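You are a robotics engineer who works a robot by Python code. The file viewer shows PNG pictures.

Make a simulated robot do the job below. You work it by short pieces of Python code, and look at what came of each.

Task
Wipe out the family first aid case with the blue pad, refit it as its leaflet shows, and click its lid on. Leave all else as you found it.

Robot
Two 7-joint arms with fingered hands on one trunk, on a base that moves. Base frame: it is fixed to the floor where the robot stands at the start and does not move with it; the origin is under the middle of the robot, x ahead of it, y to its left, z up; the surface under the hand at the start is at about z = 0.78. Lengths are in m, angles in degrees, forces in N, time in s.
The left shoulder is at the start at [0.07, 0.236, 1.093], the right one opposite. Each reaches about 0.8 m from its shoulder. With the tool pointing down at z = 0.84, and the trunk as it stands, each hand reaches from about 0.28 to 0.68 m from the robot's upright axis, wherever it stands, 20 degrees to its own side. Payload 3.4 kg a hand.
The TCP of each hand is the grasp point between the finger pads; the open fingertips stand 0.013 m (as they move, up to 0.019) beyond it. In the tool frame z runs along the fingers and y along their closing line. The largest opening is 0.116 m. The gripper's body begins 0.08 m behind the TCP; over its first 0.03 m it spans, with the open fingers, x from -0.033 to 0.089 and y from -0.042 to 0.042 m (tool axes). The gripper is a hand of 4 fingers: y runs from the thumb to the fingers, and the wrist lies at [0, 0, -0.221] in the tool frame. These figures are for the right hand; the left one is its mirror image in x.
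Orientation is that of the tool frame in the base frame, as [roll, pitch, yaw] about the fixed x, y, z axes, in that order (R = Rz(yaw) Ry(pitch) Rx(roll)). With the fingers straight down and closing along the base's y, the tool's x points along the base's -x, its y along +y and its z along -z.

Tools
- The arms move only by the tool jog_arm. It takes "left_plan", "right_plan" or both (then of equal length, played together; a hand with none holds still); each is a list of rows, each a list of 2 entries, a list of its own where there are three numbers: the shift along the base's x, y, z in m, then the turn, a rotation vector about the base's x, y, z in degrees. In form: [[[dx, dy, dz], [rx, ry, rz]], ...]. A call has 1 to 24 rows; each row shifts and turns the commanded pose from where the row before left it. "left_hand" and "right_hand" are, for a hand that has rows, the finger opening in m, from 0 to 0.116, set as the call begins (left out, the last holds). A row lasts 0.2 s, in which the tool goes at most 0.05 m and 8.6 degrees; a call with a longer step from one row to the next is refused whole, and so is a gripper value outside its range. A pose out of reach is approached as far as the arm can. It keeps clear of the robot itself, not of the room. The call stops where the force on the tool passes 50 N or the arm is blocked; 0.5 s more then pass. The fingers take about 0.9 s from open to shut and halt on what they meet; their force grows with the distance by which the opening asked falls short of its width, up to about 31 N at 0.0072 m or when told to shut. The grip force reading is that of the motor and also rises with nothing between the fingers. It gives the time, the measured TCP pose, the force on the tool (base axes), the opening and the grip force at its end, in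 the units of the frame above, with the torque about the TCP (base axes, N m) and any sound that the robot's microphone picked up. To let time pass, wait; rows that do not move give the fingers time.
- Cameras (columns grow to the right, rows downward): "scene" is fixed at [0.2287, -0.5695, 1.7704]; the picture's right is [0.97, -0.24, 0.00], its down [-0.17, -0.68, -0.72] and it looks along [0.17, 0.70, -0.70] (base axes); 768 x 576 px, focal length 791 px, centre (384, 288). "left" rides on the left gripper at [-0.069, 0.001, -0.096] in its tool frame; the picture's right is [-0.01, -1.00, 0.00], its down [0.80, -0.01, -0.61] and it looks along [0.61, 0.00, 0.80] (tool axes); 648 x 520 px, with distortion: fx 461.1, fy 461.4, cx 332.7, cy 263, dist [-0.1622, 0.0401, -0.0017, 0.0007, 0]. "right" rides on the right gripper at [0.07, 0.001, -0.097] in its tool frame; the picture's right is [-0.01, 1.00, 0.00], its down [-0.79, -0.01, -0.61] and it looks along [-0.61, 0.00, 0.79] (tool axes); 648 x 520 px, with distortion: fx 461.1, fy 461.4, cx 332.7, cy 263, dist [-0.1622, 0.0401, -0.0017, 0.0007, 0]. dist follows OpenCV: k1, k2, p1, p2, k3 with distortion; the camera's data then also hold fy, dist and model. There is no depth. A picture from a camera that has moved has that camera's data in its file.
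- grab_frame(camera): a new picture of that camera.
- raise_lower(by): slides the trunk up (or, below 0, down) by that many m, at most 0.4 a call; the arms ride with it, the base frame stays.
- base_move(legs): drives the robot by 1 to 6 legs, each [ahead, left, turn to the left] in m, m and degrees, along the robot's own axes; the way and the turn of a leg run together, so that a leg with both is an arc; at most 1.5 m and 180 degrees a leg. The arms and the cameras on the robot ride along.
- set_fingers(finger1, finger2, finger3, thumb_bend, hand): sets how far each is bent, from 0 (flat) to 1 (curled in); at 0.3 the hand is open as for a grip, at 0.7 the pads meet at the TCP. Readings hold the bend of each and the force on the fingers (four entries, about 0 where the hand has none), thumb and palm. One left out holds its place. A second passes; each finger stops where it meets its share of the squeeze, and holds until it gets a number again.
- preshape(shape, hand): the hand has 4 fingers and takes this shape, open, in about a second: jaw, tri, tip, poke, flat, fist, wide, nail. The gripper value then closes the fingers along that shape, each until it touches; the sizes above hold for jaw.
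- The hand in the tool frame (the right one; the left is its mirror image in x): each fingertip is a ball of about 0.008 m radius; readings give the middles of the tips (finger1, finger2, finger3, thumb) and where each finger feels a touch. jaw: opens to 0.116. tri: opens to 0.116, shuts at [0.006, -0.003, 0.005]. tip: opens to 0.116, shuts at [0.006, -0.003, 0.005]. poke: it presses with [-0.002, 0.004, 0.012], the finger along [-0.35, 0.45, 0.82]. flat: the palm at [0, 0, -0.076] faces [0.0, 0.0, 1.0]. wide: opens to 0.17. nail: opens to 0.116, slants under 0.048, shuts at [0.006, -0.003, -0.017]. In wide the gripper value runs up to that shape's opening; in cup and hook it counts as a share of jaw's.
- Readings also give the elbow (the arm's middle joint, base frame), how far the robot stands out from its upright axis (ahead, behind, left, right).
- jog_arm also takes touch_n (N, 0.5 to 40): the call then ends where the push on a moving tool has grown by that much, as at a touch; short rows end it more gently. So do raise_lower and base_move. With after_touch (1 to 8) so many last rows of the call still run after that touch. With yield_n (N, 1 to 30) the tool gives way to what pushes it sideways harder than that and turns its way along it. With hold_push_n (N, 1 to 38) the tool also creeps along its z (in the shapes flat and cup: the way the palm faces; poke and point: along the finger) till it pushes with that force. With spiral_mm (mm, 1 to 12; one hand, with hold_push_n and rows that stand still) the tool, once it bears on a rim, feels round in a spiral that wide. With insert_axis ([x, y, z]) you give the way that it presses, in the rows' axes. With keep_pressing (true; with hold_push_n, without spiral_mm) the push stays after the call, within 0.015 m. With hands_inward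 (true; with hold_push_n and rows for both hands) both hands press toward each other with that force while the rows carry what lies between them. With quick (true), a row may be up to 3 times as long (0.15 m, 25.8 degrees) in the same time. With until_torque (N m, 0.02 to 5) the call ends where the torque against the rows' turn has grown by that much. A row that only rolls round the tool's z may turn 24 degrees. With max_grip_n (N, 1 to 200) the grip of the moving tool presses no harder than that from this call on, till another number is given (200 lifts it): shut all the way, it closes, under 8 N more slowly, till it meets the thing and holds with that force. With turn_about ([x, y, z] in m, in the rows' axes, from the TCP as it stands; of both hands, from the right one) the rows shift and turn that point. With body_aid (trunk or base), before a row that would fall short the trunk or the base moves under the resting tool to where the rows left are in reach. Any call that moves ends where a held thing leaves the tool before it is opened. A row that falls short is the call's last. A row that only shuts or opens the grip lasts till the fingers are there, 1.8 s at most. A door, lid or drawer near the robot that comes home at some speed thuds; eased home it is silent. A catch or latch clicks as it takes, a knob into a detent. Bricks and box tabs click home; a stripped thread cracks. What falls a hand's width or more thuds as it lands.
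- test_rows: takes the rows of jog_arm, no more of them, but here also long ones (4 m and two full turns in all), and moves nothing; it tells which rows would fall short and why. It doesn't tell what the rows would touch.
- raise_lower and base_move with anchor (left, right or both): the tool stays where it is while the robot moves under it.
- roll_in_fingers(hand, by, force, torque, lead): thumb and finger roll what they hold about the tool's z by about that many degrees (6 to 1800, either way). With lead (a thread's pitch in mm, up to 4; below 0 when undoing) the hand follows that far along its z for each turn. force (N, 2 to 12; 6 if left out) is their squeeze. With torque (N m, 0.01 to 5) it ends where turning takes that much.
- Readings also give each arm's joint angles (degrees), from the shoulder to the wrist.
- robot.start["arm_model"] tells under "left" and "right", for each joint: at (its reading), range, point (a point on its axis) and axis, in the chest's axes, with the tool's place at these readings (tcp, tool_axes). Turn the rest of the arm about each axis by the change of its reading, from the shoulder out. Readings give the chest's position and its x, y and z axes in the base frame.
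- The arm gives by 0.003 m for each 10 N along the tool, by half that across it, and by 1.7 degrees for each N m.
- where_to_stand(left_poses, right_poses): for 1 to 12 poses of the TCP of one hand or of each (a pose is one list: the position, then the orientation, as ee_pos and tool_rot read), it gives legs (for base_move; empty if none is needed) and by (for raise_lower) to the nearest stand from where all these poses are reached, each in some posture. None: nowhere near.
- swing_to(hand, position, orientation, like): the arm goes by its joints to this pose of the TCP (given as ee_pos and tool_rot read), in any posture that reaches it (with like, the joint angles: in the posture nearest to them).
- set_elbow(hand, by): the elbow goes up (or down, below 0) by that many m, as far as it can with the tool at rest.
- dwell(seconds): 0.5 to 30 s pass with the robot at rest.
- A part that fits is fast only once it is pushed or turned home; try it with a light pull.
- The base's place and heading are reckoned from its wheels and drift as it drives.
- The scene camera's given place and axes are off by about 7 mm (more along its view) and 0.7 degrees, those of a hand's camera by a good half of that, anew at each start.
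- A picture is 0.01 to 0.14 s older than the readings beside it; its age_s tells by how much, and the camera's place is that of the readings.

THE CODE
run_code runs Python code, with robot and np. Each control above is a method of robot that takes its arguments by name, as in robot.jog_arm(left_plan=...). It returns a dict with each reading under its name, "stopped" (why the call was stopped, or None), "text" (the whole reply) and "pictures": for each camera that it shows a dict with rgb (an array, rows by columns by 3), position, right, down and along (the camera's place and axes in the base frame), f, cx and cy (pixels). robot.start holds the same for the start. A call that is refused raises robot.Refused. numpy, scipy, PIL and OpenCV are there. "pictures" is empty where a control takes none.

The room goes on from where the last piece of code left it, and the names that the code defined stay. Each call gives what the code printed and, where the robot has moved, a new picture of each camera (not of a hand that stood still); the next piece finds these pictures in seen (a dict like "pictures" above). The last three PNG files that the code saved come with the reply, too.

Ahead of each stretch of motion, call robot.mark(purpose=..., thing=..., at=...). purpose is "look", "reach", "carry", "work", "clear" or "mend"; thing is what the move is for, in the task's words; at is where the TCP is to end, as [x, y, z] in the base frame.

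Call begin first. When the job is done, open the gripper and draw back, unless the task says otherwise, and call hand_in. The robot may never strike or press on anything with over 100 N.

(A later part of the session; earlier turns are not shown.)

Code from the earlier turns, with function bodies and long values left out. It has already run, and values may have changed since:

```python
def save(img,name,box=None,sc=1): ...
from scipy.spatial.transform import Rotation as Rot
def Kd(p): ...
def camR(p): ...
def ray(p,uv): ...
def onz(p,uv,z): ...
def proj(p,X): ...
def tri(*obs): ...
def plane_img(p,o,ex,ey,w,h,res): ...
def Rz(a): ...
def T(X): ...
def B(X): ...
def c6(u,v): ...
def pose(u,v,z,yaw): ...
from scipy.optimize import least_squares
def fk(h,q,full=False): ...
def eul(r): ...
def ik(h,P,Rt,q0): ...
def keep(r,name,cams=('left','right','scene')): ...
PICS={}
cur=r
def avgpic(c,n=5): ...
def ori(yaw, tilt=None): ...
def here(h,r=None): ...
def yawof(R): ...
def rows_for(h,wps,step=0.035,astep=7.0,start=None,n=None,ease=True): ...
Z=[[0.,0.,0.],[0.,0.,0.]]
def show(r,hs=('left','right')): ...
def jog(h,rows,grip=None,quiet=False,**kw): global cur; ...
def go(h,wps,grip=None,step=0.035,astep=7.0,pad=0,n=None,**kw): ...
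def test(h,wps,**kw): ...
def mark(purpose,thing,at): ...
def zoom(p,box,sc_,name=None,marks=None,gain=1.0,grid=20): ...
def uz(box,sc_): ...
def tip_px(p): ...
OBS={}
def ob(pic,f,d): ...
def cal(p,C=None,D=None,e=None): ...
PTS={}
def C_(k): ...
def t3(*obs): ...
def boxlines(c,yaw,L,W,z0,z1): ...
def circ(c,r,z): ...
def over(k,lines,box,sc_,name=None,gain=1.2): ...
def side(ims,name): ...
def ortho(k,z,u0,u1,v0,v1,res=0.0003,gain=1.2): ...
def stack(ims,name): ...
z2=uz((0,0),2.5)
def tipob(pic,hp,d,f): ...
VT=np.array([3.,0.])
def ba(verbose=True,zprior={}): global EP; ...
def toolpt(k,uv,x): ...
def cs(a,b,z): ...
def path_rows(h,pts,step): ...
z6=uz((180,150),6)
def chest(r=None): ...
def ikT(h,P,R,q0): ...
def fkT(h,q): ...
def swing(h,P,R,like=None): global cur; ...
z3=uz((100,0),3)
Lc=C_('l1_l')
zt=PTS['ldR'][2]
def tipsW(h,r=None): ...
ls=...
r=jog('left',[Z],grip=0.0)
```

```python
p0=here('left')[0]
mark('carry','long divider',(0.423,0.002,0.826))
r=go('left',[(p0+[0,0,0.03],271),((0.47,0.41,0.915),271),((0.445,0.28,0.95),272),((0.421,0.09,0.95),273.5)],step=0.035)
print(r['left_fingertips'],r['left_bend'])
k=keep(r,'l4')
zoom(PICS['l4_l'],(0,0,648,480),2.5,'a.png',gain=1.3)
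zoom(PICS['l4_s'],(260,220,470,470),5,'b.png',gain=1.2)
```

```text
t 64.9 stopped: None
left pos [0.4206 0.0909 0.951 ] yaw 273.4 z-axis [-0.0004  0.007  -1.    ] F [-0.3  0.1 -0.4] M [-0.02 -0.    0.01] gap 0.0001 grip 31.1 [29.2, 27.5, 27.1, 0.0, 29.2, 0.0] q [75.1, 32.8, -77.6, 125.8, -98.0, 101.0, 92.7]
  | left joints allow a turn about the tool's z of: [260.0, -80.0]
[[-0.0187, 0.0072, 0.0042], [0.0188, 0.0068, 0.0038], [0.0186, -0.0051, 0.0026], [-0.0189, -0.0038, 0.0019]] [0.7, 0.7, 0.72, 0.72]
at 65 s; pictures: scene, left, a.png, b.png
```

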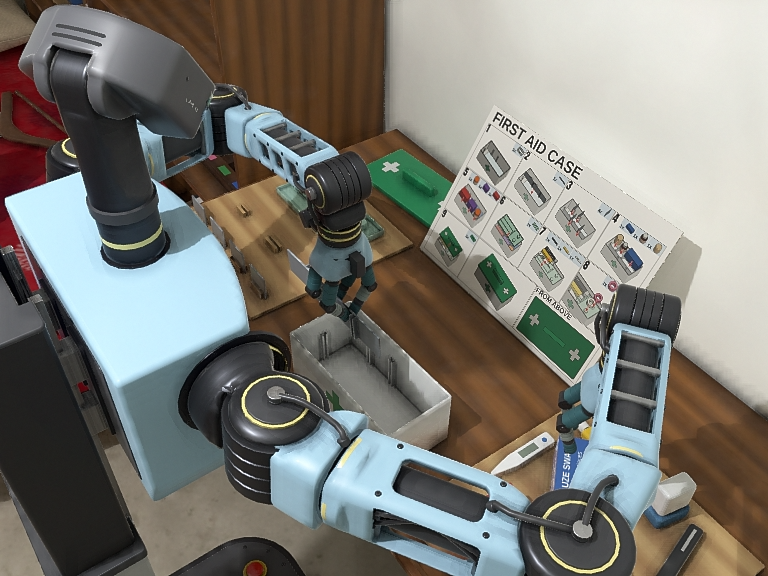

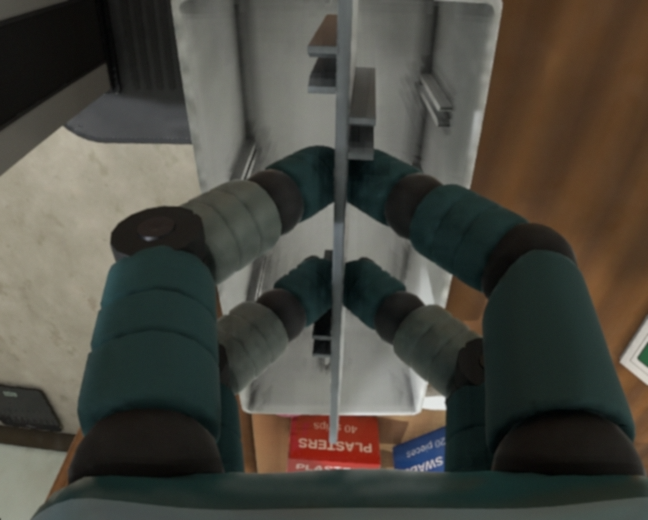

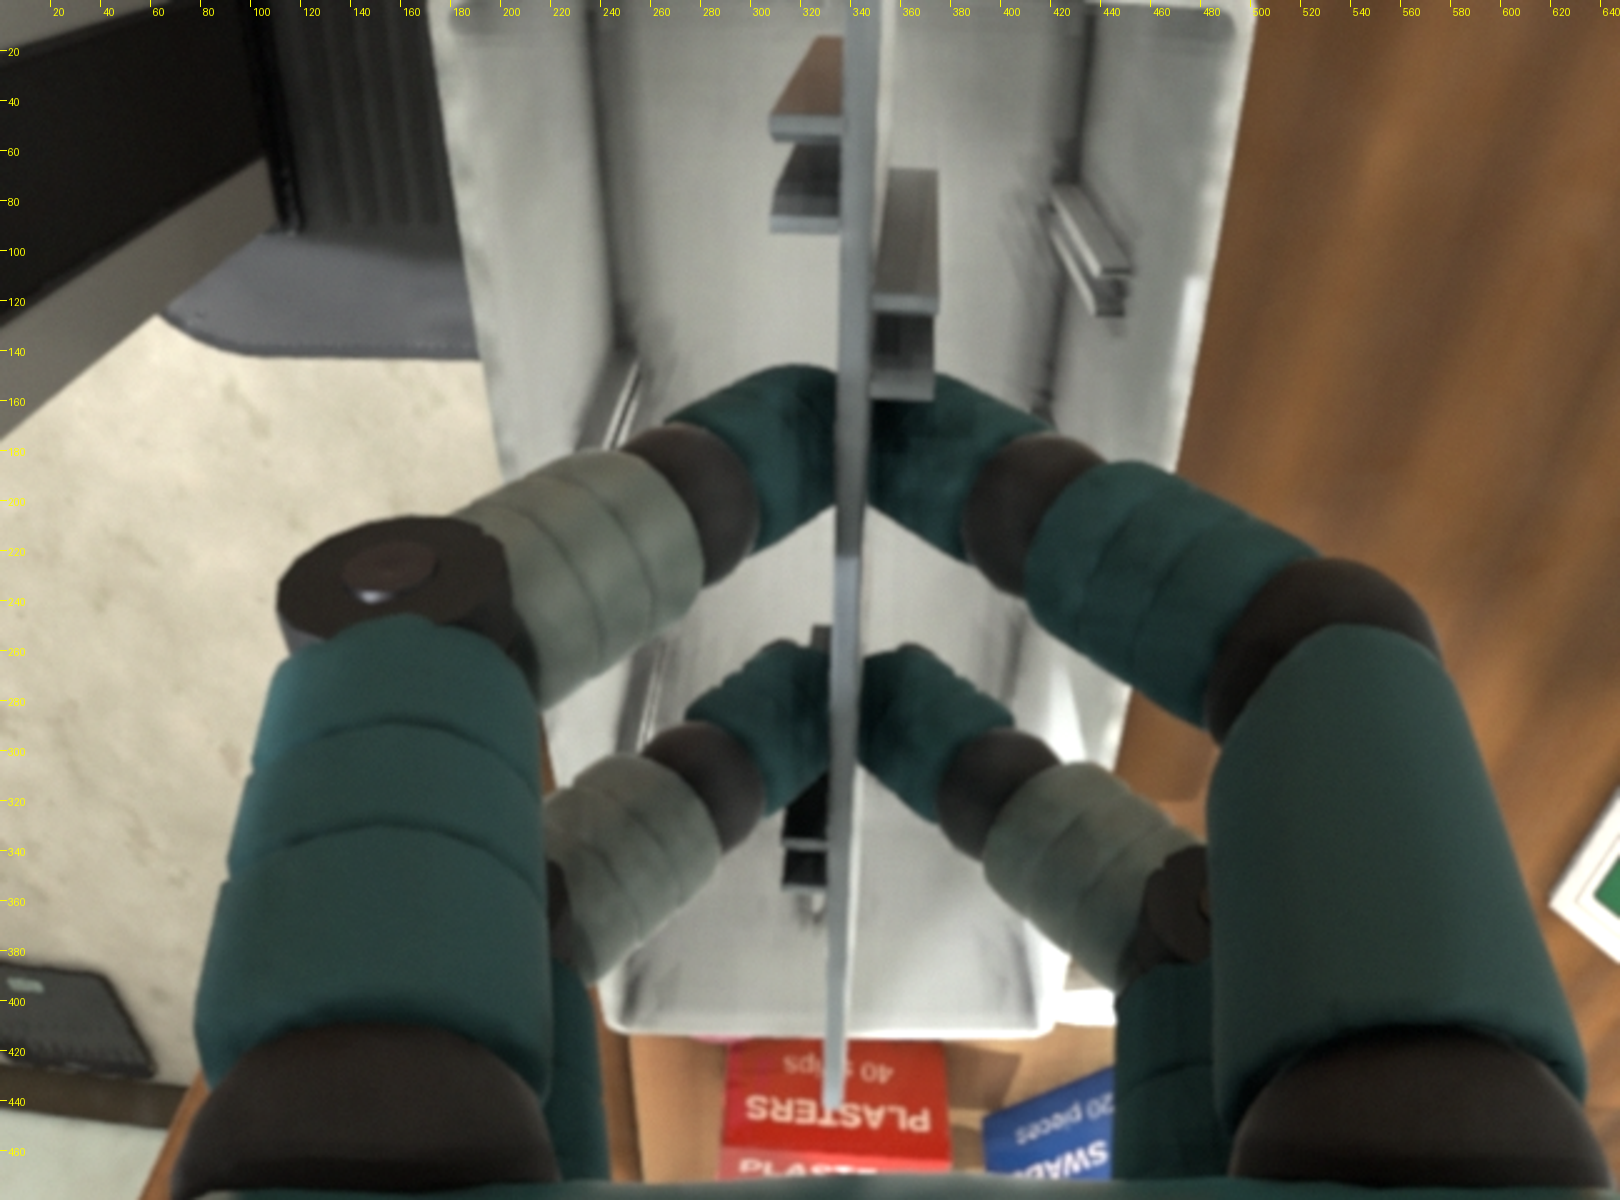

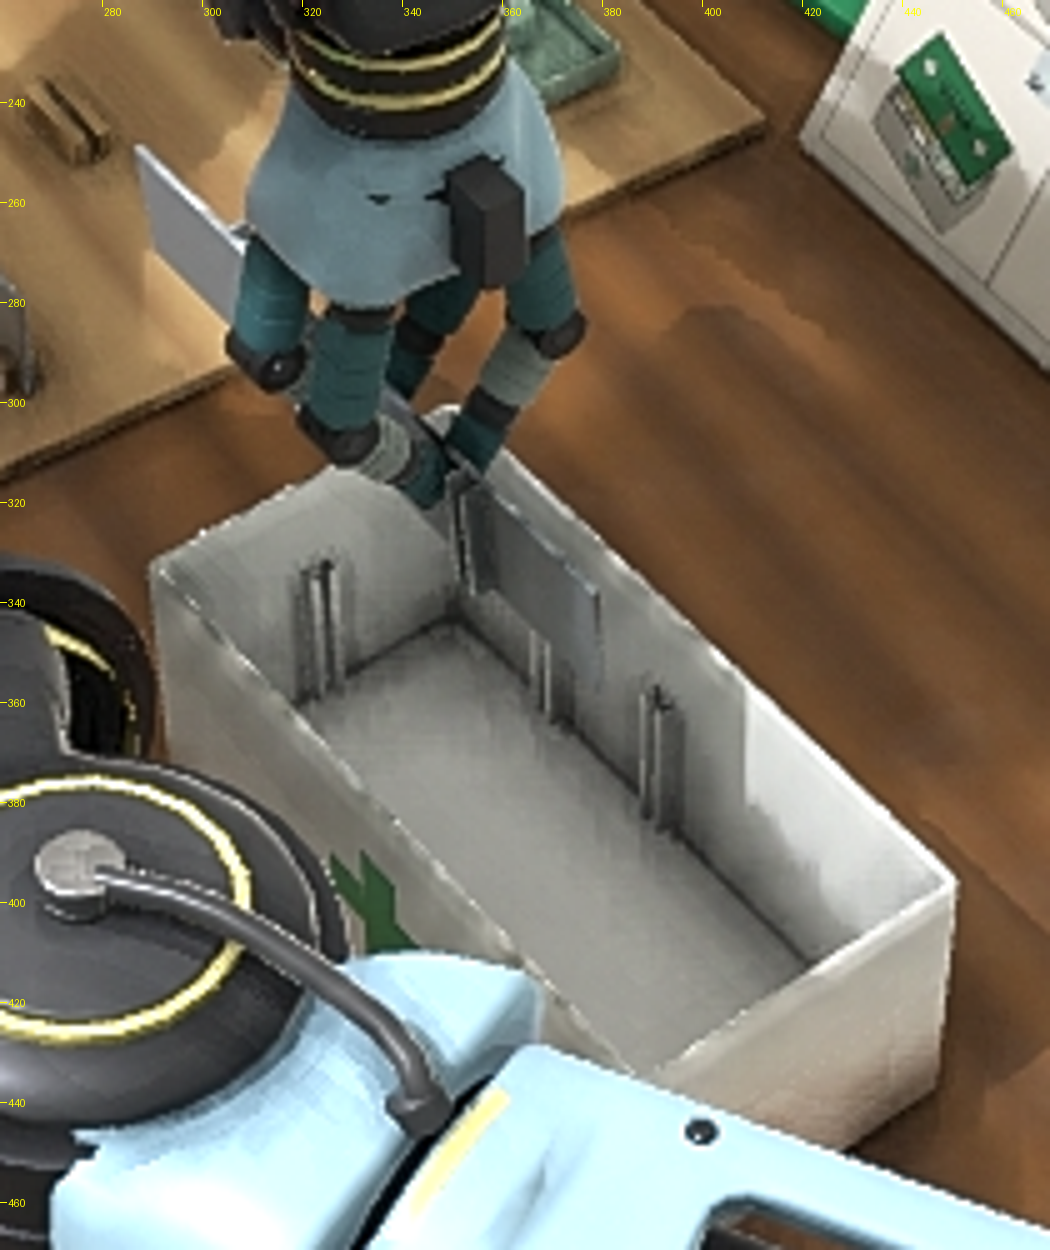

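```python
from scipy.ndimage import map_coordinates, gaussian_filter
def edge_obs(p,P0_,P1_,inward,rng=5,n=30,ok=None,ch=2,minc=15):
    # sub-pixel edge points near a projected model edge; 'inward' = 3D direction to the bright side
    img=gaussian_filter(p['rgb'].astype(float),(0.6,0.6,0)); H,W=img.shape[:2]; out=[]
    for t in np.linspace(0.06,0.94,n):
        X=P0_+(P1_-P0_)*t; a=proj(p,X); b=proj(p,X+(P1_-P0_)*0.01); c=proj(p,X+np.array(inward)*0.002)
        if not(rng+3<a[0]<W-rng-3 and rng+3<a[1]<H-rng-3): continue
        d=(b-a)/np.linalg.norm(b-a); nn=np.array([-d[1],d[0]]); nn*=np.sign(nn@(c-a))
        ss=np.arange(-rng-2,rng+2.01,0.1); pts=a+ss[:,None]*nn
        pr=np.stack([map_coordinates(img[...,i],[pts[:,1],pts[:,0]],order=3,prefilter=False) for i in range(3)],1)
        g=np.gradient(pr[:,ch],0.1); i=20+np.argmax(g[20:-20])
        if i<=21 or i>=len(ss)-22: continue
        o,q=pr[i-20],pr[i+15]
        if q[ch]-o[ch]<minc: continue
        if ok and not ok(o,q): continue
        out.append((t,pts[i],nn))
    return out
okcase=lambda o,q:(o[0]>1.25*o[2]) and abs(q[0]-q[2])<0.25*q[0]
CD=dict(L=0.241,W=0.118,H=0.880,z0=0.779)
def case_edges(x,D):
    Q=Rz(x[2]); c=np.r_[x[:2],0]; f=lambda a,b,z:c+Q@np.array([a*D['W']/2,b*D['L']/2,0])+[0,0,z]
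    H=D['H'];z0=D['z0']
    return {'back':(f(1,-1,H),f(1,1,H),Q@[-1,0,0]),'front':(f(-1,-1,H),f(-1,1,H),Q@[1,0,0]),'left':(f(-1,1,H),f(1,1,H),Q@[0,-1,0]),'right':(f(-1,-1,H),f(1,-1,H),Q@[0,1,0]),
      'front0':(f(-1,-1,z0),f(-1,1,z0),Q@[1,0,0]),'right0':(f(-1,-1,z0),f(1,-1,z0),Q@[0,1,0]),'left0':(f(-1,1,z0),f(1,1,z0),Q@[0,-1,0]),'back0':(f(1,-1,z0),f(1,1,z0),Q@[-1,0,0])}
def sil_edges(p,x,D):
    o=Rz(x[2]).T@(p['position']-np.r_[x[:2],0]); e=[]
    e.append('back0' if o[0]>D['W']/2 else 'back'); e.append('front0' if o[0]<-D['W']/2 else 'front')
    e.append('left0' if o[1]>D['L']/2 else 'left'); e.append('right0' if o[1]<-D['L']/2 else 'right')
    return e
def fit_case(keys,x0,dims=False,rngs=(7,3),extra=(),verbose=True):
    x=np.array(x0,float); D=dict(CD); ps={k:C_(k) for k in keys}
    for rng in rngs:
        E=case_edges(x,D); obs=[]
        for k,p in ps.items():
            for en in sil_edges(p,x,D):
                obs+=[(k,en,t,uv,nn) for t,uv,nn in edge_obs(p,*E[en],rng=rng if not k.endswith('_s') else max(2,rng//2),ok=okcase)]
        def un(y):
            DD=dict(D)
            if dims: DD.update(L=y[3]*1e-3,W=y[4]*1e-3,H=y[5]*1e-3,z0=y[6]*1e-3)
            return np.r_[y[:2]*1e-3,y[2]],DD
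        def f(y):
            xx,DD=un(y); E=case_edges(xx,DD); res=[]
            for k,en,t,uv,nn in obs:
                a,b,_=E[en]; res.append((proj(ps[k],a+(b-a)*t)-uv)@nn)
            return np.r_[res,(y[:3]-np.r_[np.array(x0[:2])*1e3,x0[2]])/[10,10,3],((y[3:]-[241,118,880,779])/3 if dims else [])]
        y0=np.r_[x[:2]*1e3,x[2],([D['L']*1e3,D['W']*1e3,D['H']*1e3,D['z0']*1e3] if dims else [])]
        r=least_squares(f,y0,loss='soft_l1',f_scale=0.5); x,D=un(r.x)
    if verbose:
        st={}
        for o,e in zip(obs,r.fun): st.setdefault(o[:2],[]).append(e)
        print({k:(len(v),round(float(np.median(v)),2)) for k,v in st.items()})
    return x,D
x,D=fit_case(['l4_l','l4_s','p9_r','p10_r','l1_l','p12_s'],[0.4225,0.026,3.5],dims=True); print(x,D)
CASE=x; CD=D
for ks in (['l4_l'],['l4_s'],['p9_r'],['p10_r']): print(ks,fit_case(ks,CASE)[0])
print('before wiping',fit_case(['p5_r'],[0.4233,0.0213,3.5])[0],fit_case(['p1_s'],[0.4233,0.0213,3.5])[0])
# plate in hand
def fitrigid(model,obs,P,R,extra0=(),prior=None):
    def f(y):
        RR=Rot.from_rotvec(np.radians(y[3:6])).as_matrix()@R; PP=P+y[:3]*1e-3; M=model(y[6:])
        return np.r_[np.concatenate([proj(C_(k),PP+RR@np.array(M[n]))-uv for k,n,uv in obs]),y[:6]/(prior if prior is not None else 10.),(y[6:]-extra0)/1.0]
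    r=least_squares(f,np.r_[np.zeros(6),extra0],loss='soft_l1')
    print('res',[(o[1],e.round(1).tolist()) for o,e in zip(obs,r.fun[:2*len(obs)].reshape(-1,2))],'extra',r.x[6:])
    return P+r.x[:3]*1e-3,Rot.from_rotvec(np.radians(r.x[3:6])).as_matrix()@R
def ldmodel(e):
    w=e[0]*1e-3;o=e[1]*1e-3;h=-e[2]*1e-3;l=e[3]*1e-3
    return dict(f1a=(-w,.0293,0),f1b=(-w,.0212,0),b1a=(w,.0141,0),b1b=(w,.006,0),f2a=(-w,-.0548,0),f2b=(-w,-.0634,0),R=(0,-.1159,0),f1z=(-w,.02525+o,h),b1z=(w,.01+o,h),f2z=(-w,-.0591+o,h),L=(0,l,0),Lz=(0,l,h),Rz=(0,-.1159,h))
z5=uz((260,220),5)
obs=[('l4_l',n,np.array(z2(*xy))) for n,xy in dict(f1a=(770,126),f1b=(771,223),b1a=(939,303),b1b=(934,391),f2a=(782,841),f2b=(783,886),R=(833,1107),f1z=(816,36),b1z=(937,170),f2z=(812,626)).items()]
obs+=[('l4_s',n,np.array(z5(*xy))) for n,xy in dict(L=(141,147),Lz=(157,250),R=(597,593)).items()]
pp,R=here('left')
PL,RL=fitrigid(ldmodel,obs,pp+[0,.024,0.001],Rz(3.5),extra0=np.array([7.3,4,45.5,116]))
print(PL,PL-pp,Rot.from_matrix(RL).as_euler('xyz',degrees=True))
```

```text
{('l4_l', 'back'): (12, -0.12), ('l4_l', 'front'): (3, -0.15), ('l4_l', 'right'): (29, 0.0), ('l4_s', 'back'): (28, -0.01), ('l4_s', 'left'): (20, -0.07), ('l4_s', 'right0'): (2, -1.09), ('p9_r', 'front'): (1, 0.25), ('p9_r', 'right'): (22, -0.02), ('p10_r', 'back0'): (9, 1.87), ('p10_r', 'right0'): (1, 1.24), ('l1_l', 'back0'): (9, 0.06), ('p12_s', 'back'): (30, -0.07), ('p12_s', 'left'): (30, 0.1), ('p12_s', 'right0'): (2, -1.24)}
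[0.4214 0.025  3.9802] {'L': np.float64(0.2439862553153405), 'W': np.float64(0.11770478485401079), 'H': np.float64(0.8773162951529989), 'z0': np.float64(0.7692529510688864)}
{('l4_l', 'back'): (12, 0.0), ('l4_l', 'front'): (4, 0.0), ('l4_l', 'right'): (29, -0.0)}
['l4_l'] [0.4214 0.025  4.0416]
{('l4_s', 'back'): (28, -0.01), ('l4_s', 'front0'): (1, 0.31), ('l4_s', 'left'): (20, -0.05), ('l4_s', 'right0'): (2, -1.15)}
['l4_s'] [0.4214 0.0249 3.8325]
{('p9_r', 'front'): (1, 0.0), ('p9_r', 'right'): (21, -0.01)}
['p9_r'] [0.4213 0.025  4.0084]
{('p10_r', 'back0'): (8, 0.01), ('p10_r', 'right0'): (1, 0.02)}
['p10_r'] [0.4236 0.0223 4.0312]
{('p5_r', 'left'): (22, -0.1), ('p5_r', 'right'): (25, -0.1)}
{('p1_s', 'back'): (30, 0.0), ('p1_s', 'left'): (30, 0.02), ('p1_s', 'right0'): (1, -1.03)}
before wiping [0.4331 0.022  3.8899] [0.4217 0.021  3.7745]
res [('f1a', [-0.1, -0.8]), ('f1b', [0.0, -0.7]), ('b1a', [0.1, 1.7]), ('b1b', [-0.1, 0.3]), ('f2a', [-0.0, 0.3]), ('f2b', [0.0, 0.4]), ('R', [0.4, -1.3]), ('f1z', [-0.1, -0.3]), ('b1z', [-0.2, 0.5]), ('f2z', [0.1, -0.1]), ('L', [0.5, 0.7]), ('Lz', [0.9, 0.5]), ('R', [-0.7, -0.3])] extra [  7.3667   4.2846  45.3843 117.0055]
[0.4169 0.1145 0.9541] [-0.0037  0.0236  0.0031] [ 0.2287 -3.591   3.5938]
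at 65 s; pictures: none, as the robot has not moved
```

```python
CD.update(z0=0.779); ZF=0.7815; ZS=0.829
def case_lines(x=None):
    x=CASE if x is None else x
    f=lambda a,b,z:np.r_[x[:2],0]+Rz(x[2])@np.array([a,b,z])
    ls=boxlines(x,x[2],CD['W'],CD['L'],CD['H'],CD['H'])[:4]+boxlines(x,x[2],CD['W']-.005,CD['L']-.005,ZF,ZF)[:4]
    Li=CD['L']/2-.0025; Wi=CD['W']/2-.0025
    for sb in (1,-1):
        ls.append(np.array([f(0,sb*(Li-.006),ZF),f(0,sb*(Li-.006),ZS),f(0,sb*Li,ZS)])); ls.append(np.array([f(-.004,sb*(Li-.006),ZS),f(.004,sb*(Li-.006),ZS)]))
    for sa,b in SL:
        ls.append(np.array([f(sa*(Wi-.006),b,ZF),f(sa*(Wi-.006),b,ZS),f(sa*Wi,b,ZS)])); ls.append(np.array([f(sa*(Wi-.006),b-.004,ZS),f(sa*(Wi-.006),b+.004,ZS)]))
    return ls
SL=[(1,.066),(1,.0095),(-1,.0247),(-1,-.0596)]
CASE=np.array([0.4214,0.025,3.9])
over('p9_r',case_lines(),(0,0,540,260),3,'a.png',gain=1.5)
over('l4_l',case_lines(),(150,0,520,430),3.5,'b.png',gain=1.2)
over('p12_s',case_lines(),(280,290,460,450),8,'c.png',gain=1.2)
```

```text
at 65 s; pictures: a.png, b.png, c.png
```

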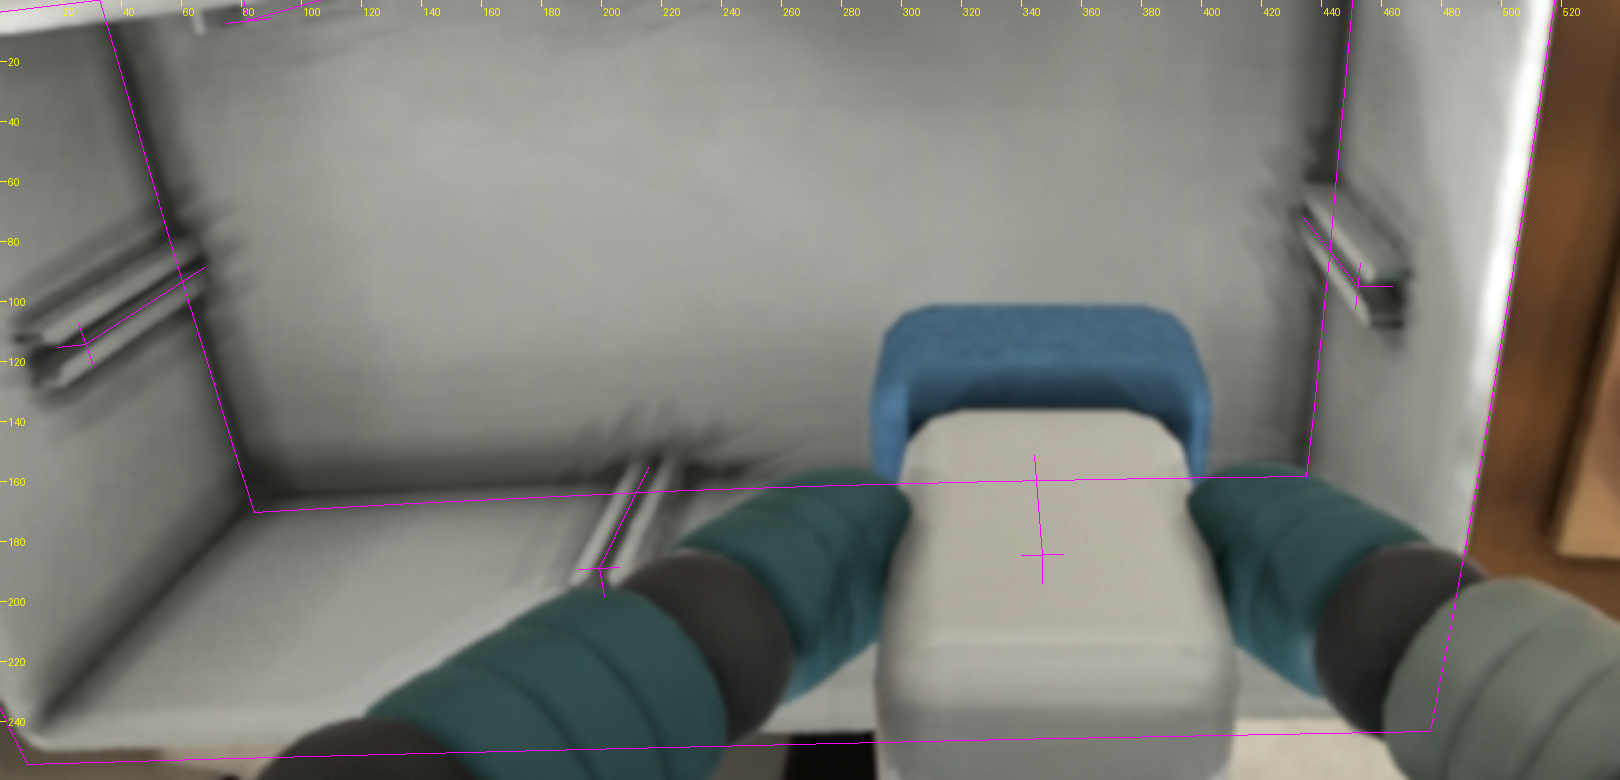

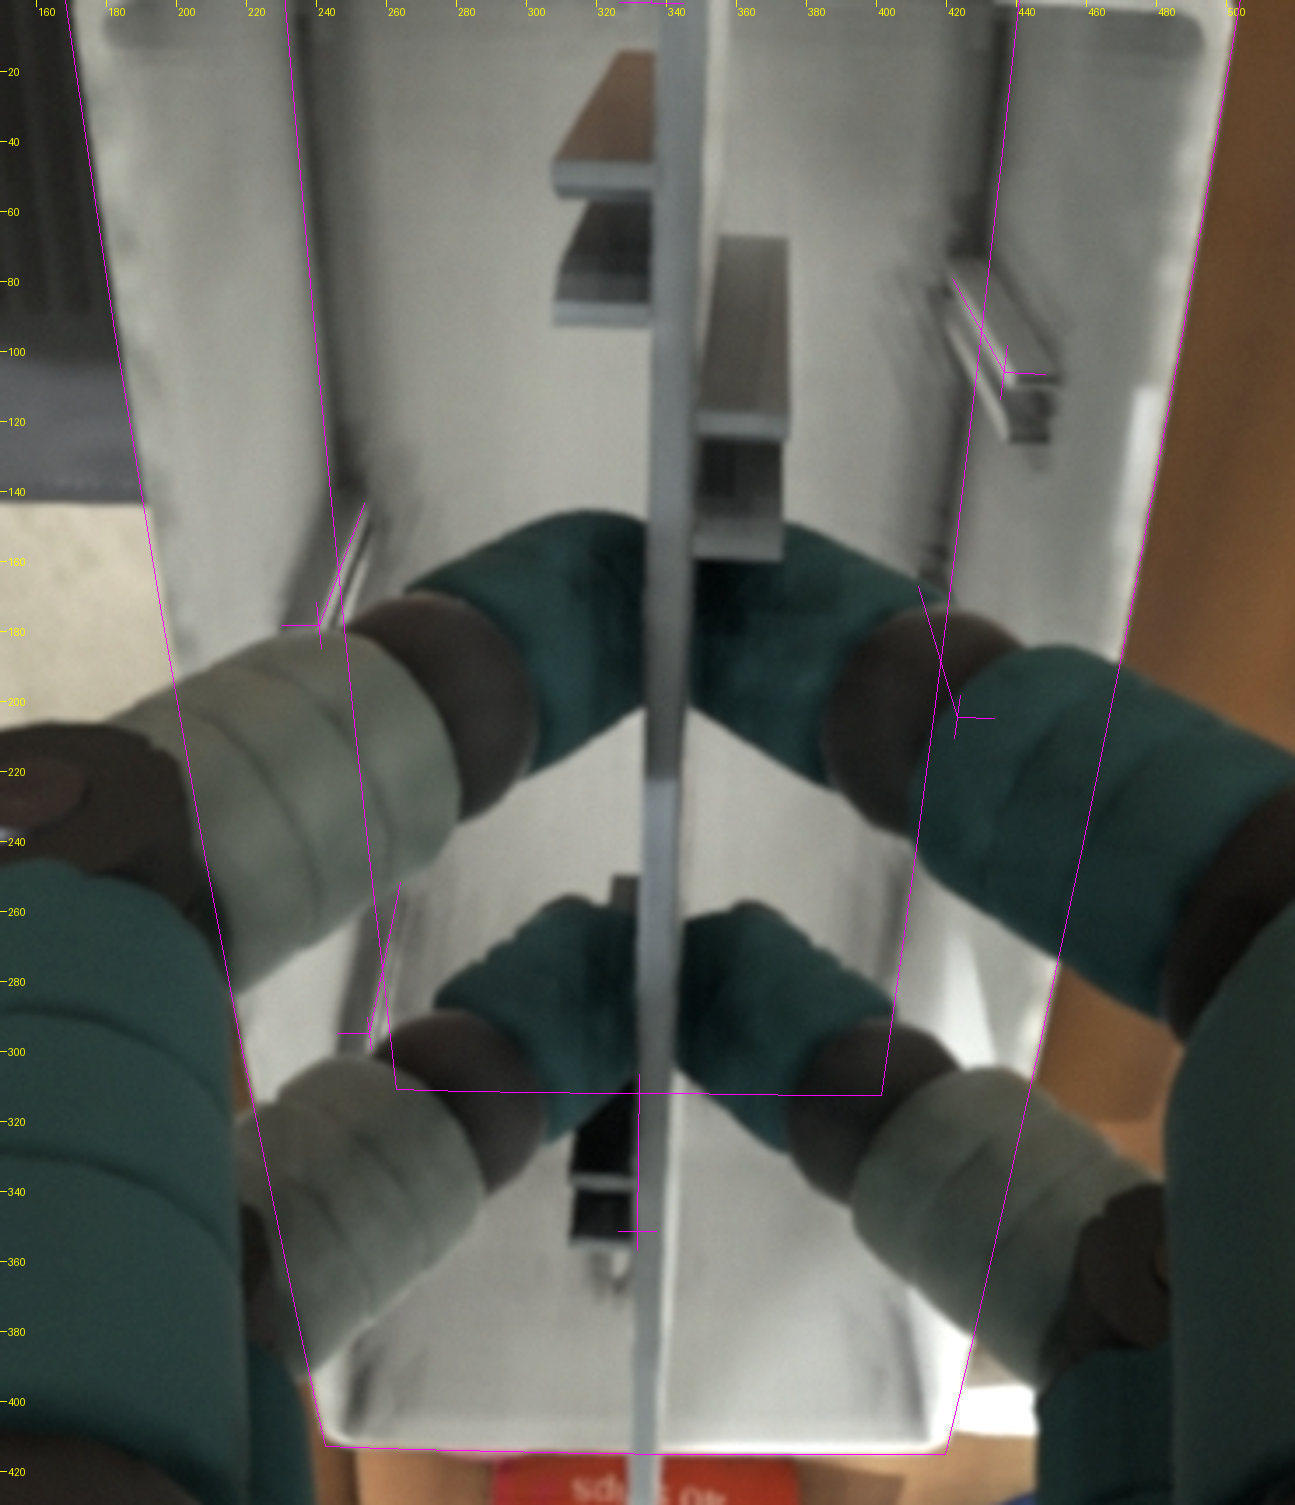

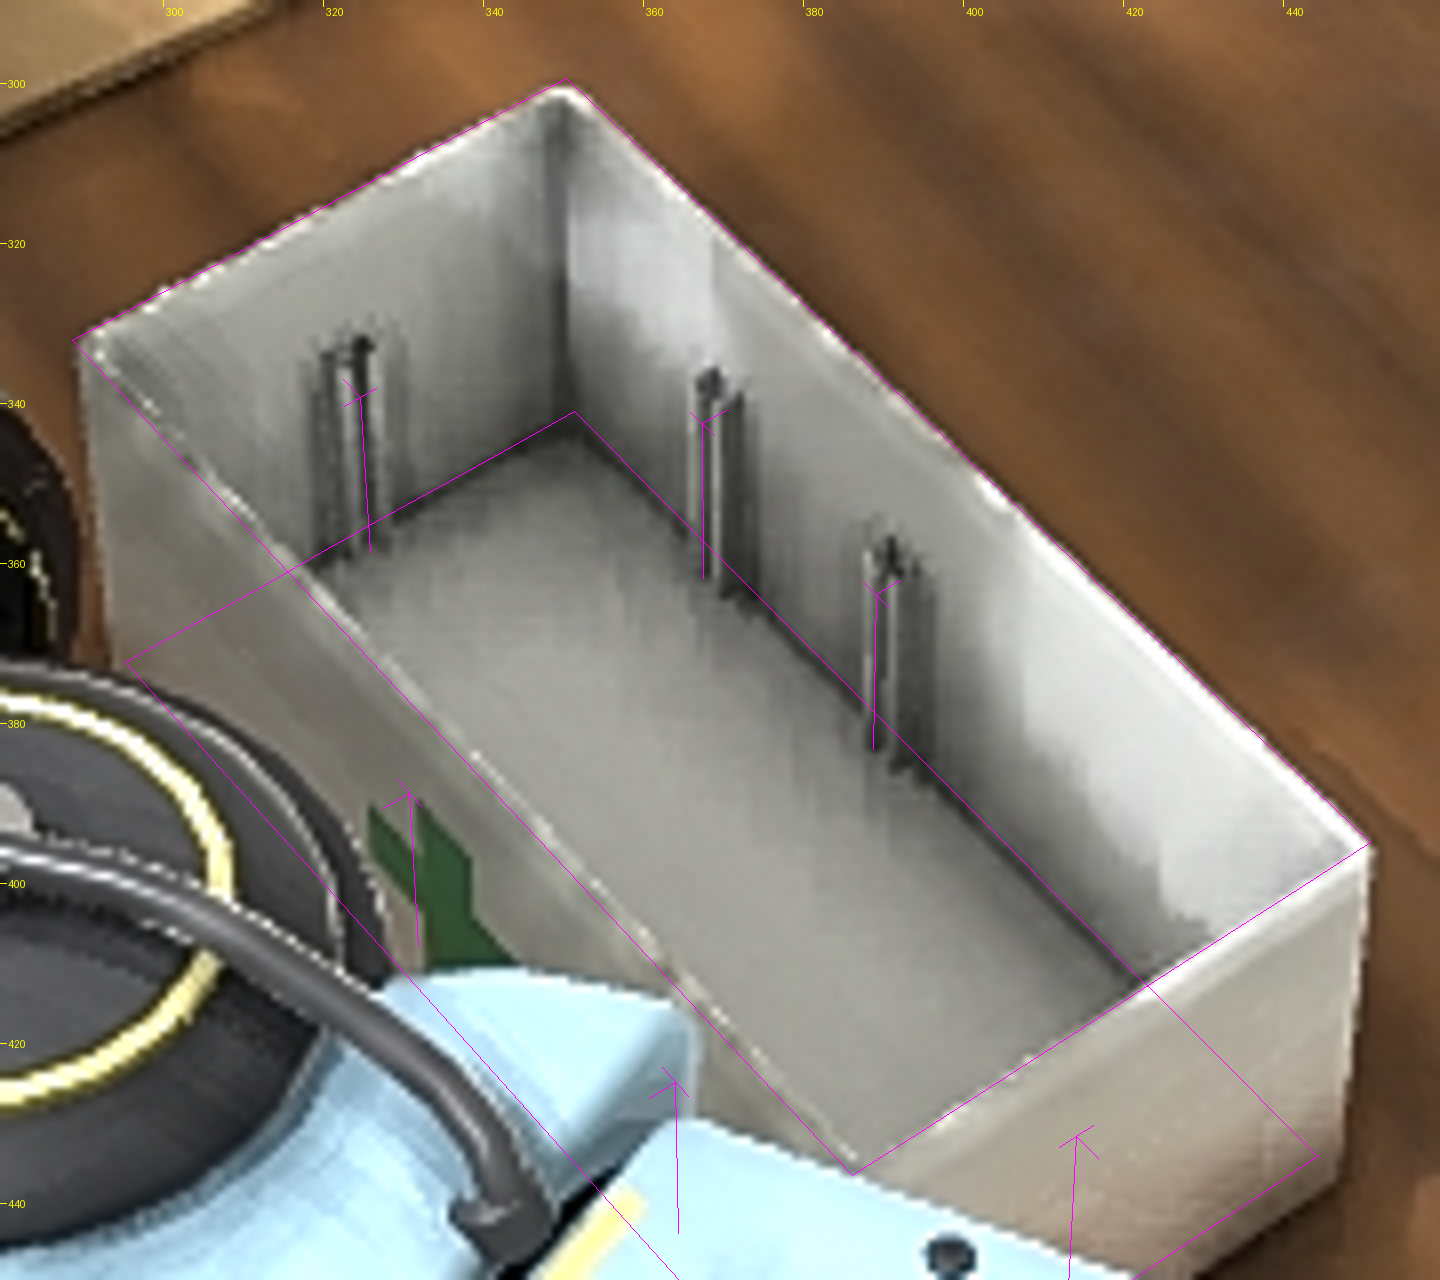

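```python
za=uz((0,0),3); zb=uz((150,0),3.5); zl=uz((330,0),2.5)
PO=[('p9_r',1,n,za(*xy)) for n,xy in dict(Rbt=(1374,277),Rbw=(1410,274),Rft=(1368,324),Rfw=(1404,324),Lbt=(42,338),Lbw=(12,340),Lft=(58,386),Lfw=(32,388),F1z=(655,459)).items()]
PO+=[('l4_l',1,n,zb(*xy)) for n,xy in dict(B1lt=(1014,381),B1lw=(1062,380),B1rt=(1008,439),B1rw=(1050,439)).items()]
PO+=[('p5_r',0,n,z2(*xy)) for n,xy in dict(Lbt=(290,277),Lbw=(264,277),Lft=(300,316),Lfw=(275,317),Rbt=(1392,270),Rbw=(1422,268),Rft=(1385,307),Rfw=(1412,307)).items()]
PO+=[('s0_l',0,n,zl(*xy)) for n,xy in dict(Lbt=(218,273),Lbw=(192,280),Lft=(229,308),Lfw=(205,316)).items()]
anyok=lambda o,q:True
EO=[]
for k,st,x0 in [('l4_l',1,CASE),('p9_r',1,CASE),('p12_s',1,CASE),('p5_r',0,[.4217,.0215,3.8]),('p1_s',0,[.4217,.0215,3.8]),('s0_l',0,[.4217,.0215,3.8]),('s0_r',0,[.4217,.0215,3.8])]:
    E=case_edges(np.array(x0),CD); p=C_(k)
    for en in sil_edges(p,np.array(x0),CD):
        if en.endswith('0'): continue
        EO+=[(k,st,en,t,uv,nn) for t,uv,nn in edge_obs(p,*E[en],rng=3 if k.endswith('_s') else 6,ok=(lambda o,q:okcase(o,q) or (o.mean()<.5*q.mean() and abs(q[0]-q[2])<.2*q[0])))]
def cmodel(L,W,t,pr,zs,e,b1,f1):
    Li=L/2-t;Wi=W/2-t;M={}
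    for n,sb in (('L',1),('R',-1)):
        for m,sa in (('b',1),('f',-1)):
            M[n+m+'t']=(sa*e,sb*(Li-pr),zs); M[n+m+'w']=(sa*e,sb*Li,zs)
    for m,sb in (('l',1),('r',-1)):
        M['B1'+m+'t']=(Wi-pr,b1+sb*e,zs); M['B1'+m+'w']=(Wi,b1+sb*e,zs)
    M['F1z']=(-Wi+pr,f1,ZF); return M
ps={k:C_(k) for k in {o[0] for o in PO+EO}}
y0=np.array([421.7,21.5,3.8,421.4,25,3.9,243,117,877.5,3,6,838,4.2,62,24.5,0,0])
def f(y):
    X=[np.r_[y[0:2]*1e-3,y[2]],np.r_[y[3:5]*1e-3,y[5]]]; D=dict(L=y[6]*1e-3,W=y[7]*1e-3,H=y[8]*1e-3,z0=.779); M=cmodel(*(y[[6,7,9,10,11,12,13,14]]*1e-3))
    E=[case_edges(x,D) for x in X]
    a=[proj(ps[k],np.r_[X[st][:2],0]+Rz(X[st][2])@np.array(M[n]))-uv for k,st,n,uv in PO]
    b=[((proj(ps[k],E[st][en][0]+(E[st][en][1]-E[st][en][0])*t)-uv)@nn-(y[15] if k.endswith('_s') else y[16]))*.4 for k,st,en,t,uv,nn in EO]
    return np.r_[np.concatenate(a),b,(y-y0)/np.r_[np.full(15,5.),.5,.3]]
rr=least_squares(f,y0,loss='soft_l1',f_scale=.7); print(rr.x.round(2))
print([(o[0],o[2],e.round(1).tolist()) for o,e in zip(PO,rr.fun[:2*len(PO)].reshape(-1,2))])
st={}
for o,e in zip(EO,rr.fun[2*len(PO):]): st.setdefault((o[0],o[2]),[]).append(e/.4)
print({k:(len(v),round(float(np.median(v)),2)) for k,v in st.items()})
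```

```text
[422.46  21.43   3.7  422.    25.51   4.04 245.85 117.44 875.25   3.45   6.03 839.74   4.24  63.88  22.78   0.22   1.22]
[('p9_r', 'Rbt', [-0.2, -0.8]), ('p9_r', 'Rbw', [-0.1, 0.3]), ('p9_r', 'Rft', [-0.1, 0.5]), ('p9_r', 'Rfw', [-0.2, 0.5]), ('p9_r', 'Lbt', [0.4, 0.8]), ('p9_r', 'Lbw', [0.5, 1.2]), ('p9_r', 'Lft', [0.7, 0.2]), ('p9_r', 'Lfw', [-0.4, 0.4]), ('p9_r', 'F1z', [-0.0, 0.2]), ('l4_l', 'B1lt', [0.6, -0.5]), ('l4_l', 'B1lw', [-0.5, 0.2]), ('l4_l', 'B1rt', [0.1, -0.0]), ('l4_l', 'B1rw', [0.4, 0.4]), ('p5_r', 'Lbt', [-0.3, -0.9]), ('p5_r', 'Lbw', [-0.7, -0.2]), ('p5_r', 'Lft', [-0.4, -0.8]), ('p5_r', 'Lfw', [-1.1, -0.6]), ('p5_r', 'Rbt', [0.7, -1.8]), ('p5_r', 'Rbw', [-0.5, -0.5]), ('p5_r', 'Rft', [-0.3, -0.9]), ('p5_r', 'Rfw', [-0.4, -0.5]), ('s0_l', 'Lbt', [0.2, 0.4]), ('s0_l', 'Lbw', [0.4, 1.6]), ('s0_l', 'Lft', [0.5, -0.2]), ('s0_l', 'Lfw', [-0.0, 0.5])]
{('l4_l', 'back'): (12, -0.72), ('l4_l', 'front'): (10, 0.88), ('l4_l', 'right'): (29, 1.01), ('p9_r', 'front'): (7, -1.43), ('p9_r', 'right'): (21, -0.52), ('p12_s', 'back'): (30, 0.13), ('p12_s', 'left'): (30, -0.0), ('p5_r', 'left'): (22, -0.93), ('p5_r', 'right'): (25, -0.32), ('p1_s', 'back'): (30, 0.08), ('p1_s', 'left'): (30, -0.02), ('s0_l', 'front'): (6, -0.81), ('s0_l', 'left'): (30, 0.73), ('s0_r', 'back'): (9, 1.99)}
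at 65 s; pictures: none, as the robot has not moved
```

```python
CASE=np.array([0.4220,0.0255,4.0]); CD.update(L=.2455,W=.1175,H=.8755); ZS=.8395
SL=[(1,.064),(1,.008),(-1,.023),(-1,-.061)]
pp,R=here('left')
HP=R.T@(PL+RL@[0,.002,0]-pp); HR=R.T@RL     # held thing in the tool frame
def tool_for(P,Ro):
    Rt=Ro@HR.T; return np.array(P)-Rt@HP,Rt
def held(h,r=None):
    p,R=here(h,r); return p+R@HP,R@HR
def rel(h):
    p,R=held(h); Q=Rz(CASE[2]); 
    print('held in case axes',(Q.T@(p-np.r_[CASE[:2],0])).round(4),Rot.from_matrix(Q.T@R).as_euler('xyz',degrees=True).round(2))
r=go('left',[tool_for(cs(0,0.02,0.947),Rz(4.0)),tool_for(cs(0,0,0.928),Rz(4.0))],step=0.02,pad=2)
rel('left')
k=keep(r,'l5')
def ld_lines(h='left'):
    p,R=held(h); return [np.array([p+R@np.array(q) for q in np.linspace(a,b,8)]) for a,b in [((0,.118,0),(0,-.118,0)),((0,-.118,0),(0,-.118,-.0455)),((0,.118,0),(0,.118,-.0455)),((0,.118,-.0455),(0,-.118,-.0455))]]
over('l5_l',case_lines()+ld_lines(),(150,0,520,480),3,'a.png',gain=1.2)
over('l5_s',case_lines()+ld_lines(),(280,270,460,450),7,'b.png',gain=1.2)
```

```text
t 67.7 stopped: None
left pos [0.4262 0.0002 0.9229] yaw 273.7 z-axis [-0.0628 -0.0023 -0.998 ] F [ 0.6 -0.6 -0.3] M [ 0.01 -0.01 -0.01] gap 0.0001 grip 30.7 [29.3, 27.3, 27.2, 0.0, 29.6, 0.1] q [76.5, 14.4, -84.5, 108.4, -98.4, 95.8, 95.2]
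  | left joints allow a turn about the tool's z of: [260.0, -80.0]
held in case axes [0.0004 0.0002 0.926 ] [-0.06  0.01 -0.08]
at 68 s; pictures: scene, left, a.png, b.png
```

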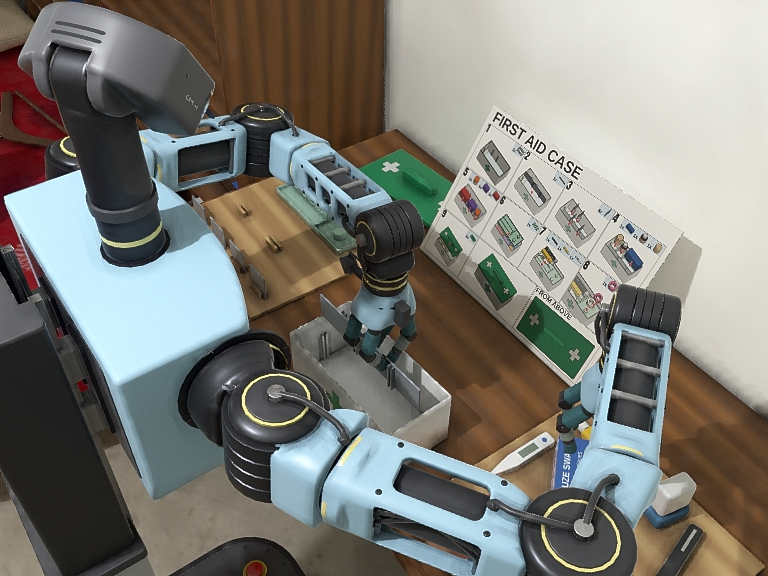

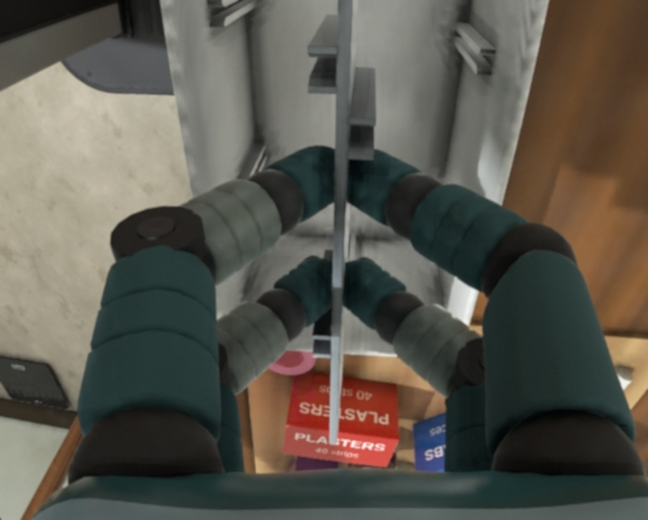

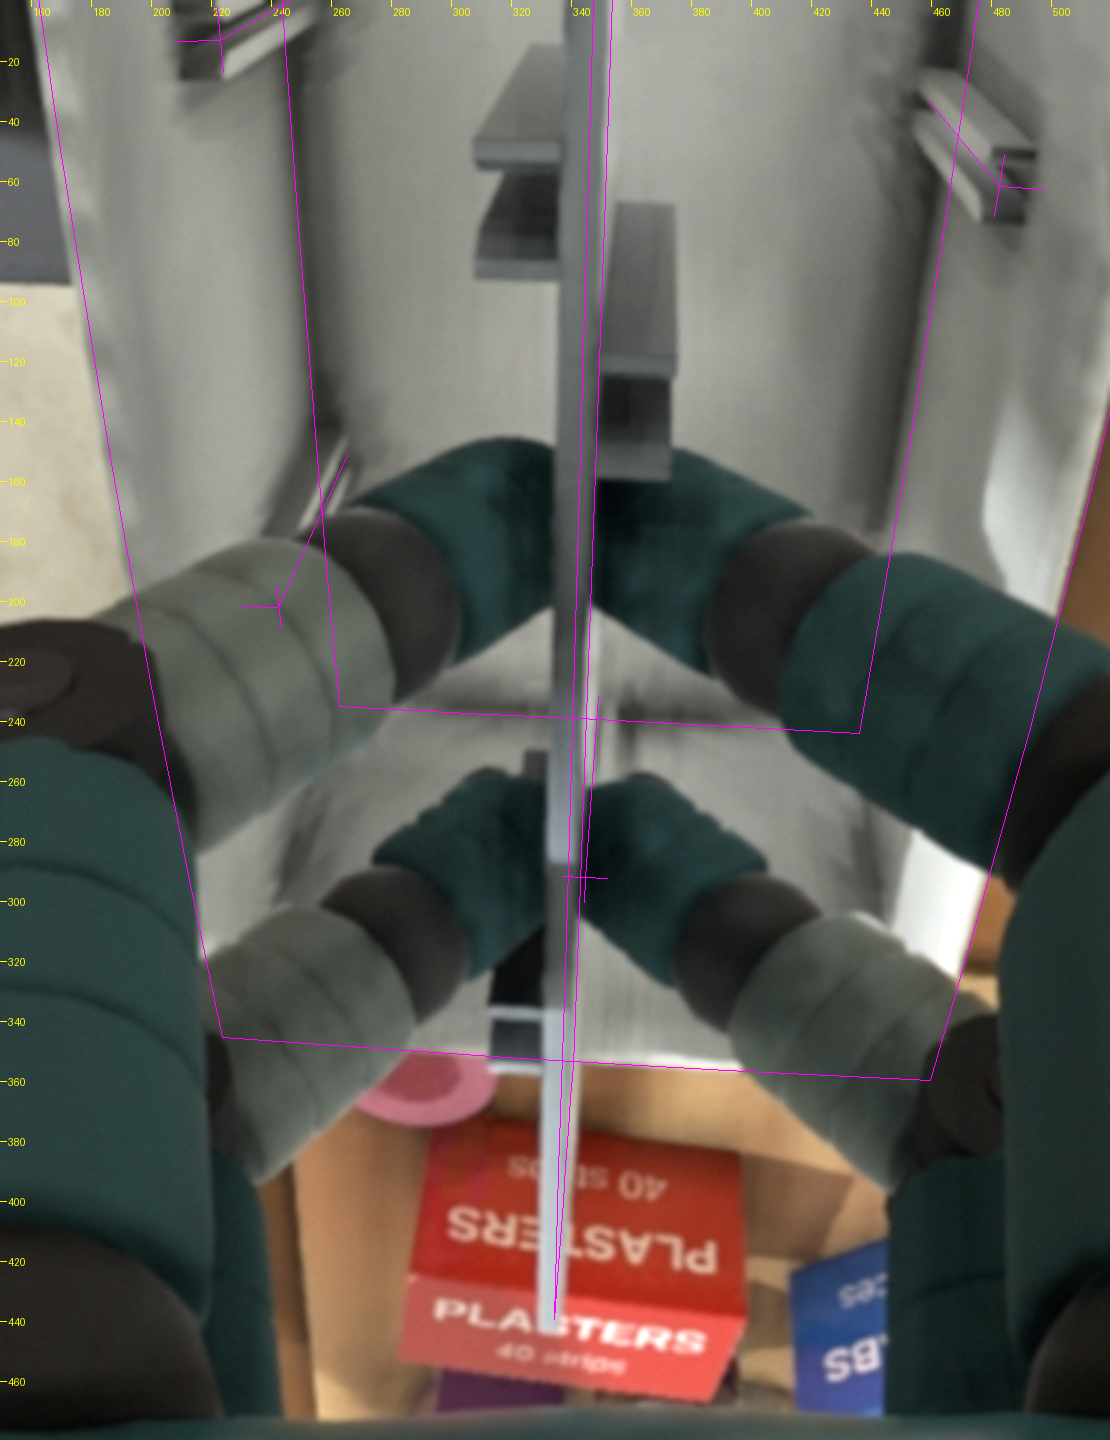

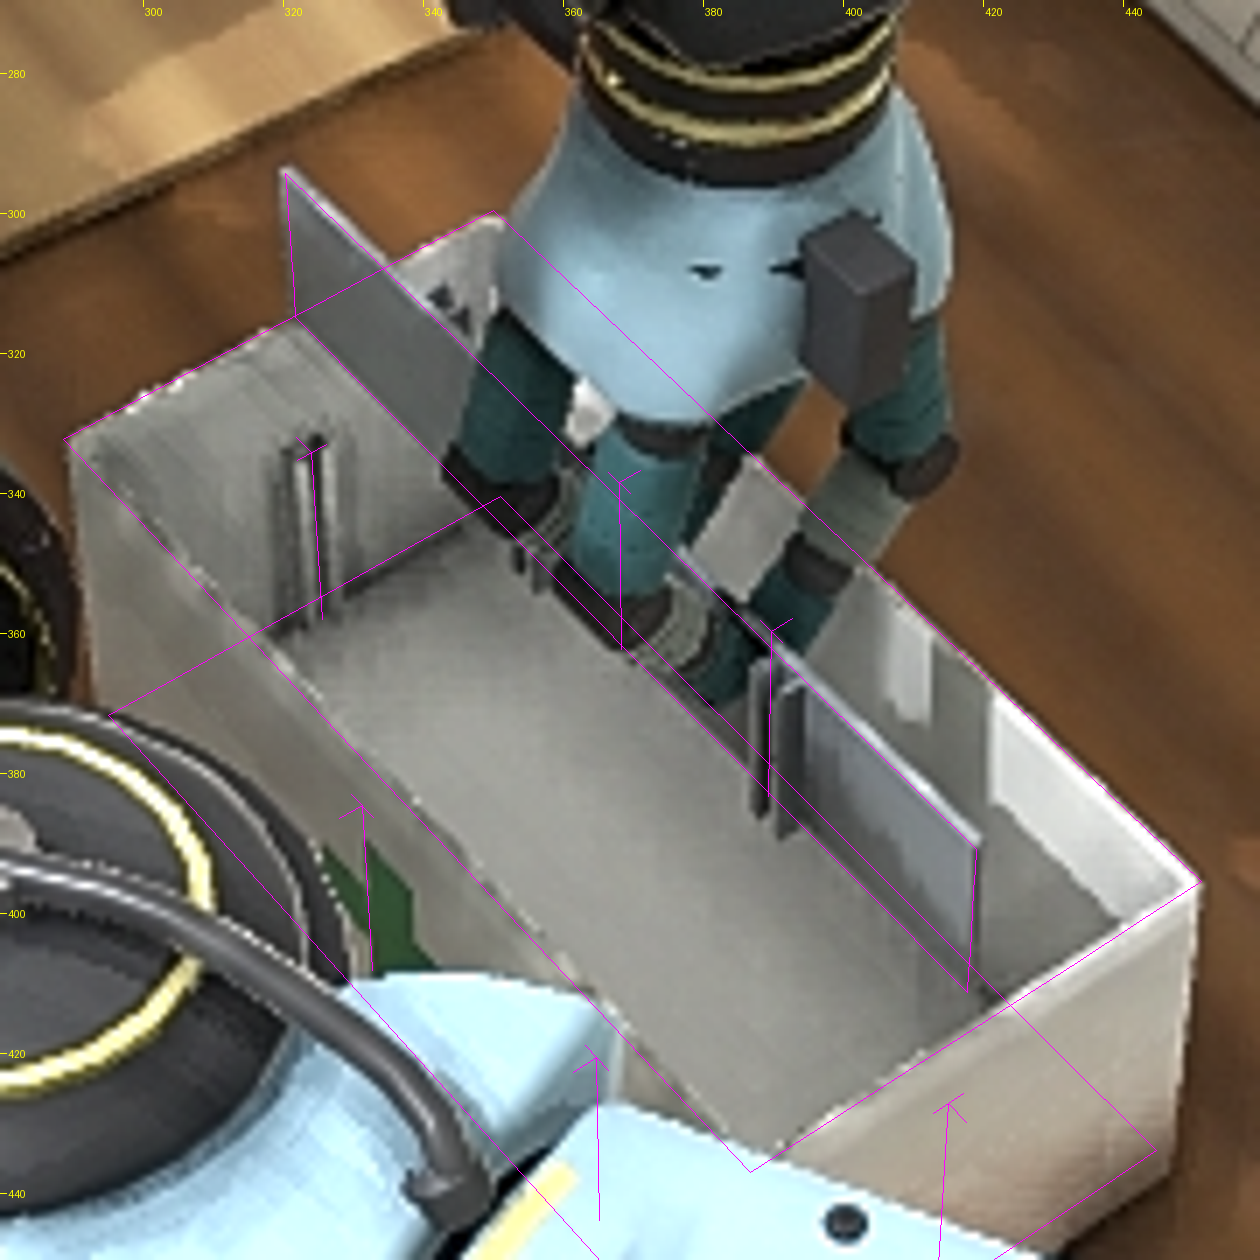

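```python
r=go('left',[tool_for(cs(0,0.0003,0.824),Rz(4.0))],step=0.01,touch_n=3)
rel('left')
k=keep(r,'l6')
over('l6_l',case_lines(),(100,0,600,480),2.5,'a.png',gain=1.5)
over('l6_s',case_lines(),(280,270,460,450),7,'b.png',gain=1.2)
```

```text
t 69.1 stopped: stopped in row 3 (left hand): the force on the tool changed by as much as was asked; the commanded pose now lies on the row's line, as far along as the tool got
left pos [ 0.4257 -0.0004  0.9136] yaw 273.7 z-axis [-0.0652  0.008  -0.9978] F [ 0.4 -0.7  1.8] M [0.23 0.02 0.  ] gap 0.0005 grip 31.5 [33.7, 26.6, 26.3, 0.0, 33.8, 0.0] q [75.8, 14.1, -85.7, 107.7, -99.4, 95.2, 94.9]
  | left joints allow a turn about the tool's z of: [260.0, -80.0]
  | stopped in row 3 (left hand): the force on the tool changed by as much as was asked; the commanded pose now lies on the row's line, as far along as the tool got
held in case axes [-0.0001 -0.0004  0.917 ] [ 0.54  0.11 -0.08]
at 69 s; pictures: scene, left, a.png, b.png
```

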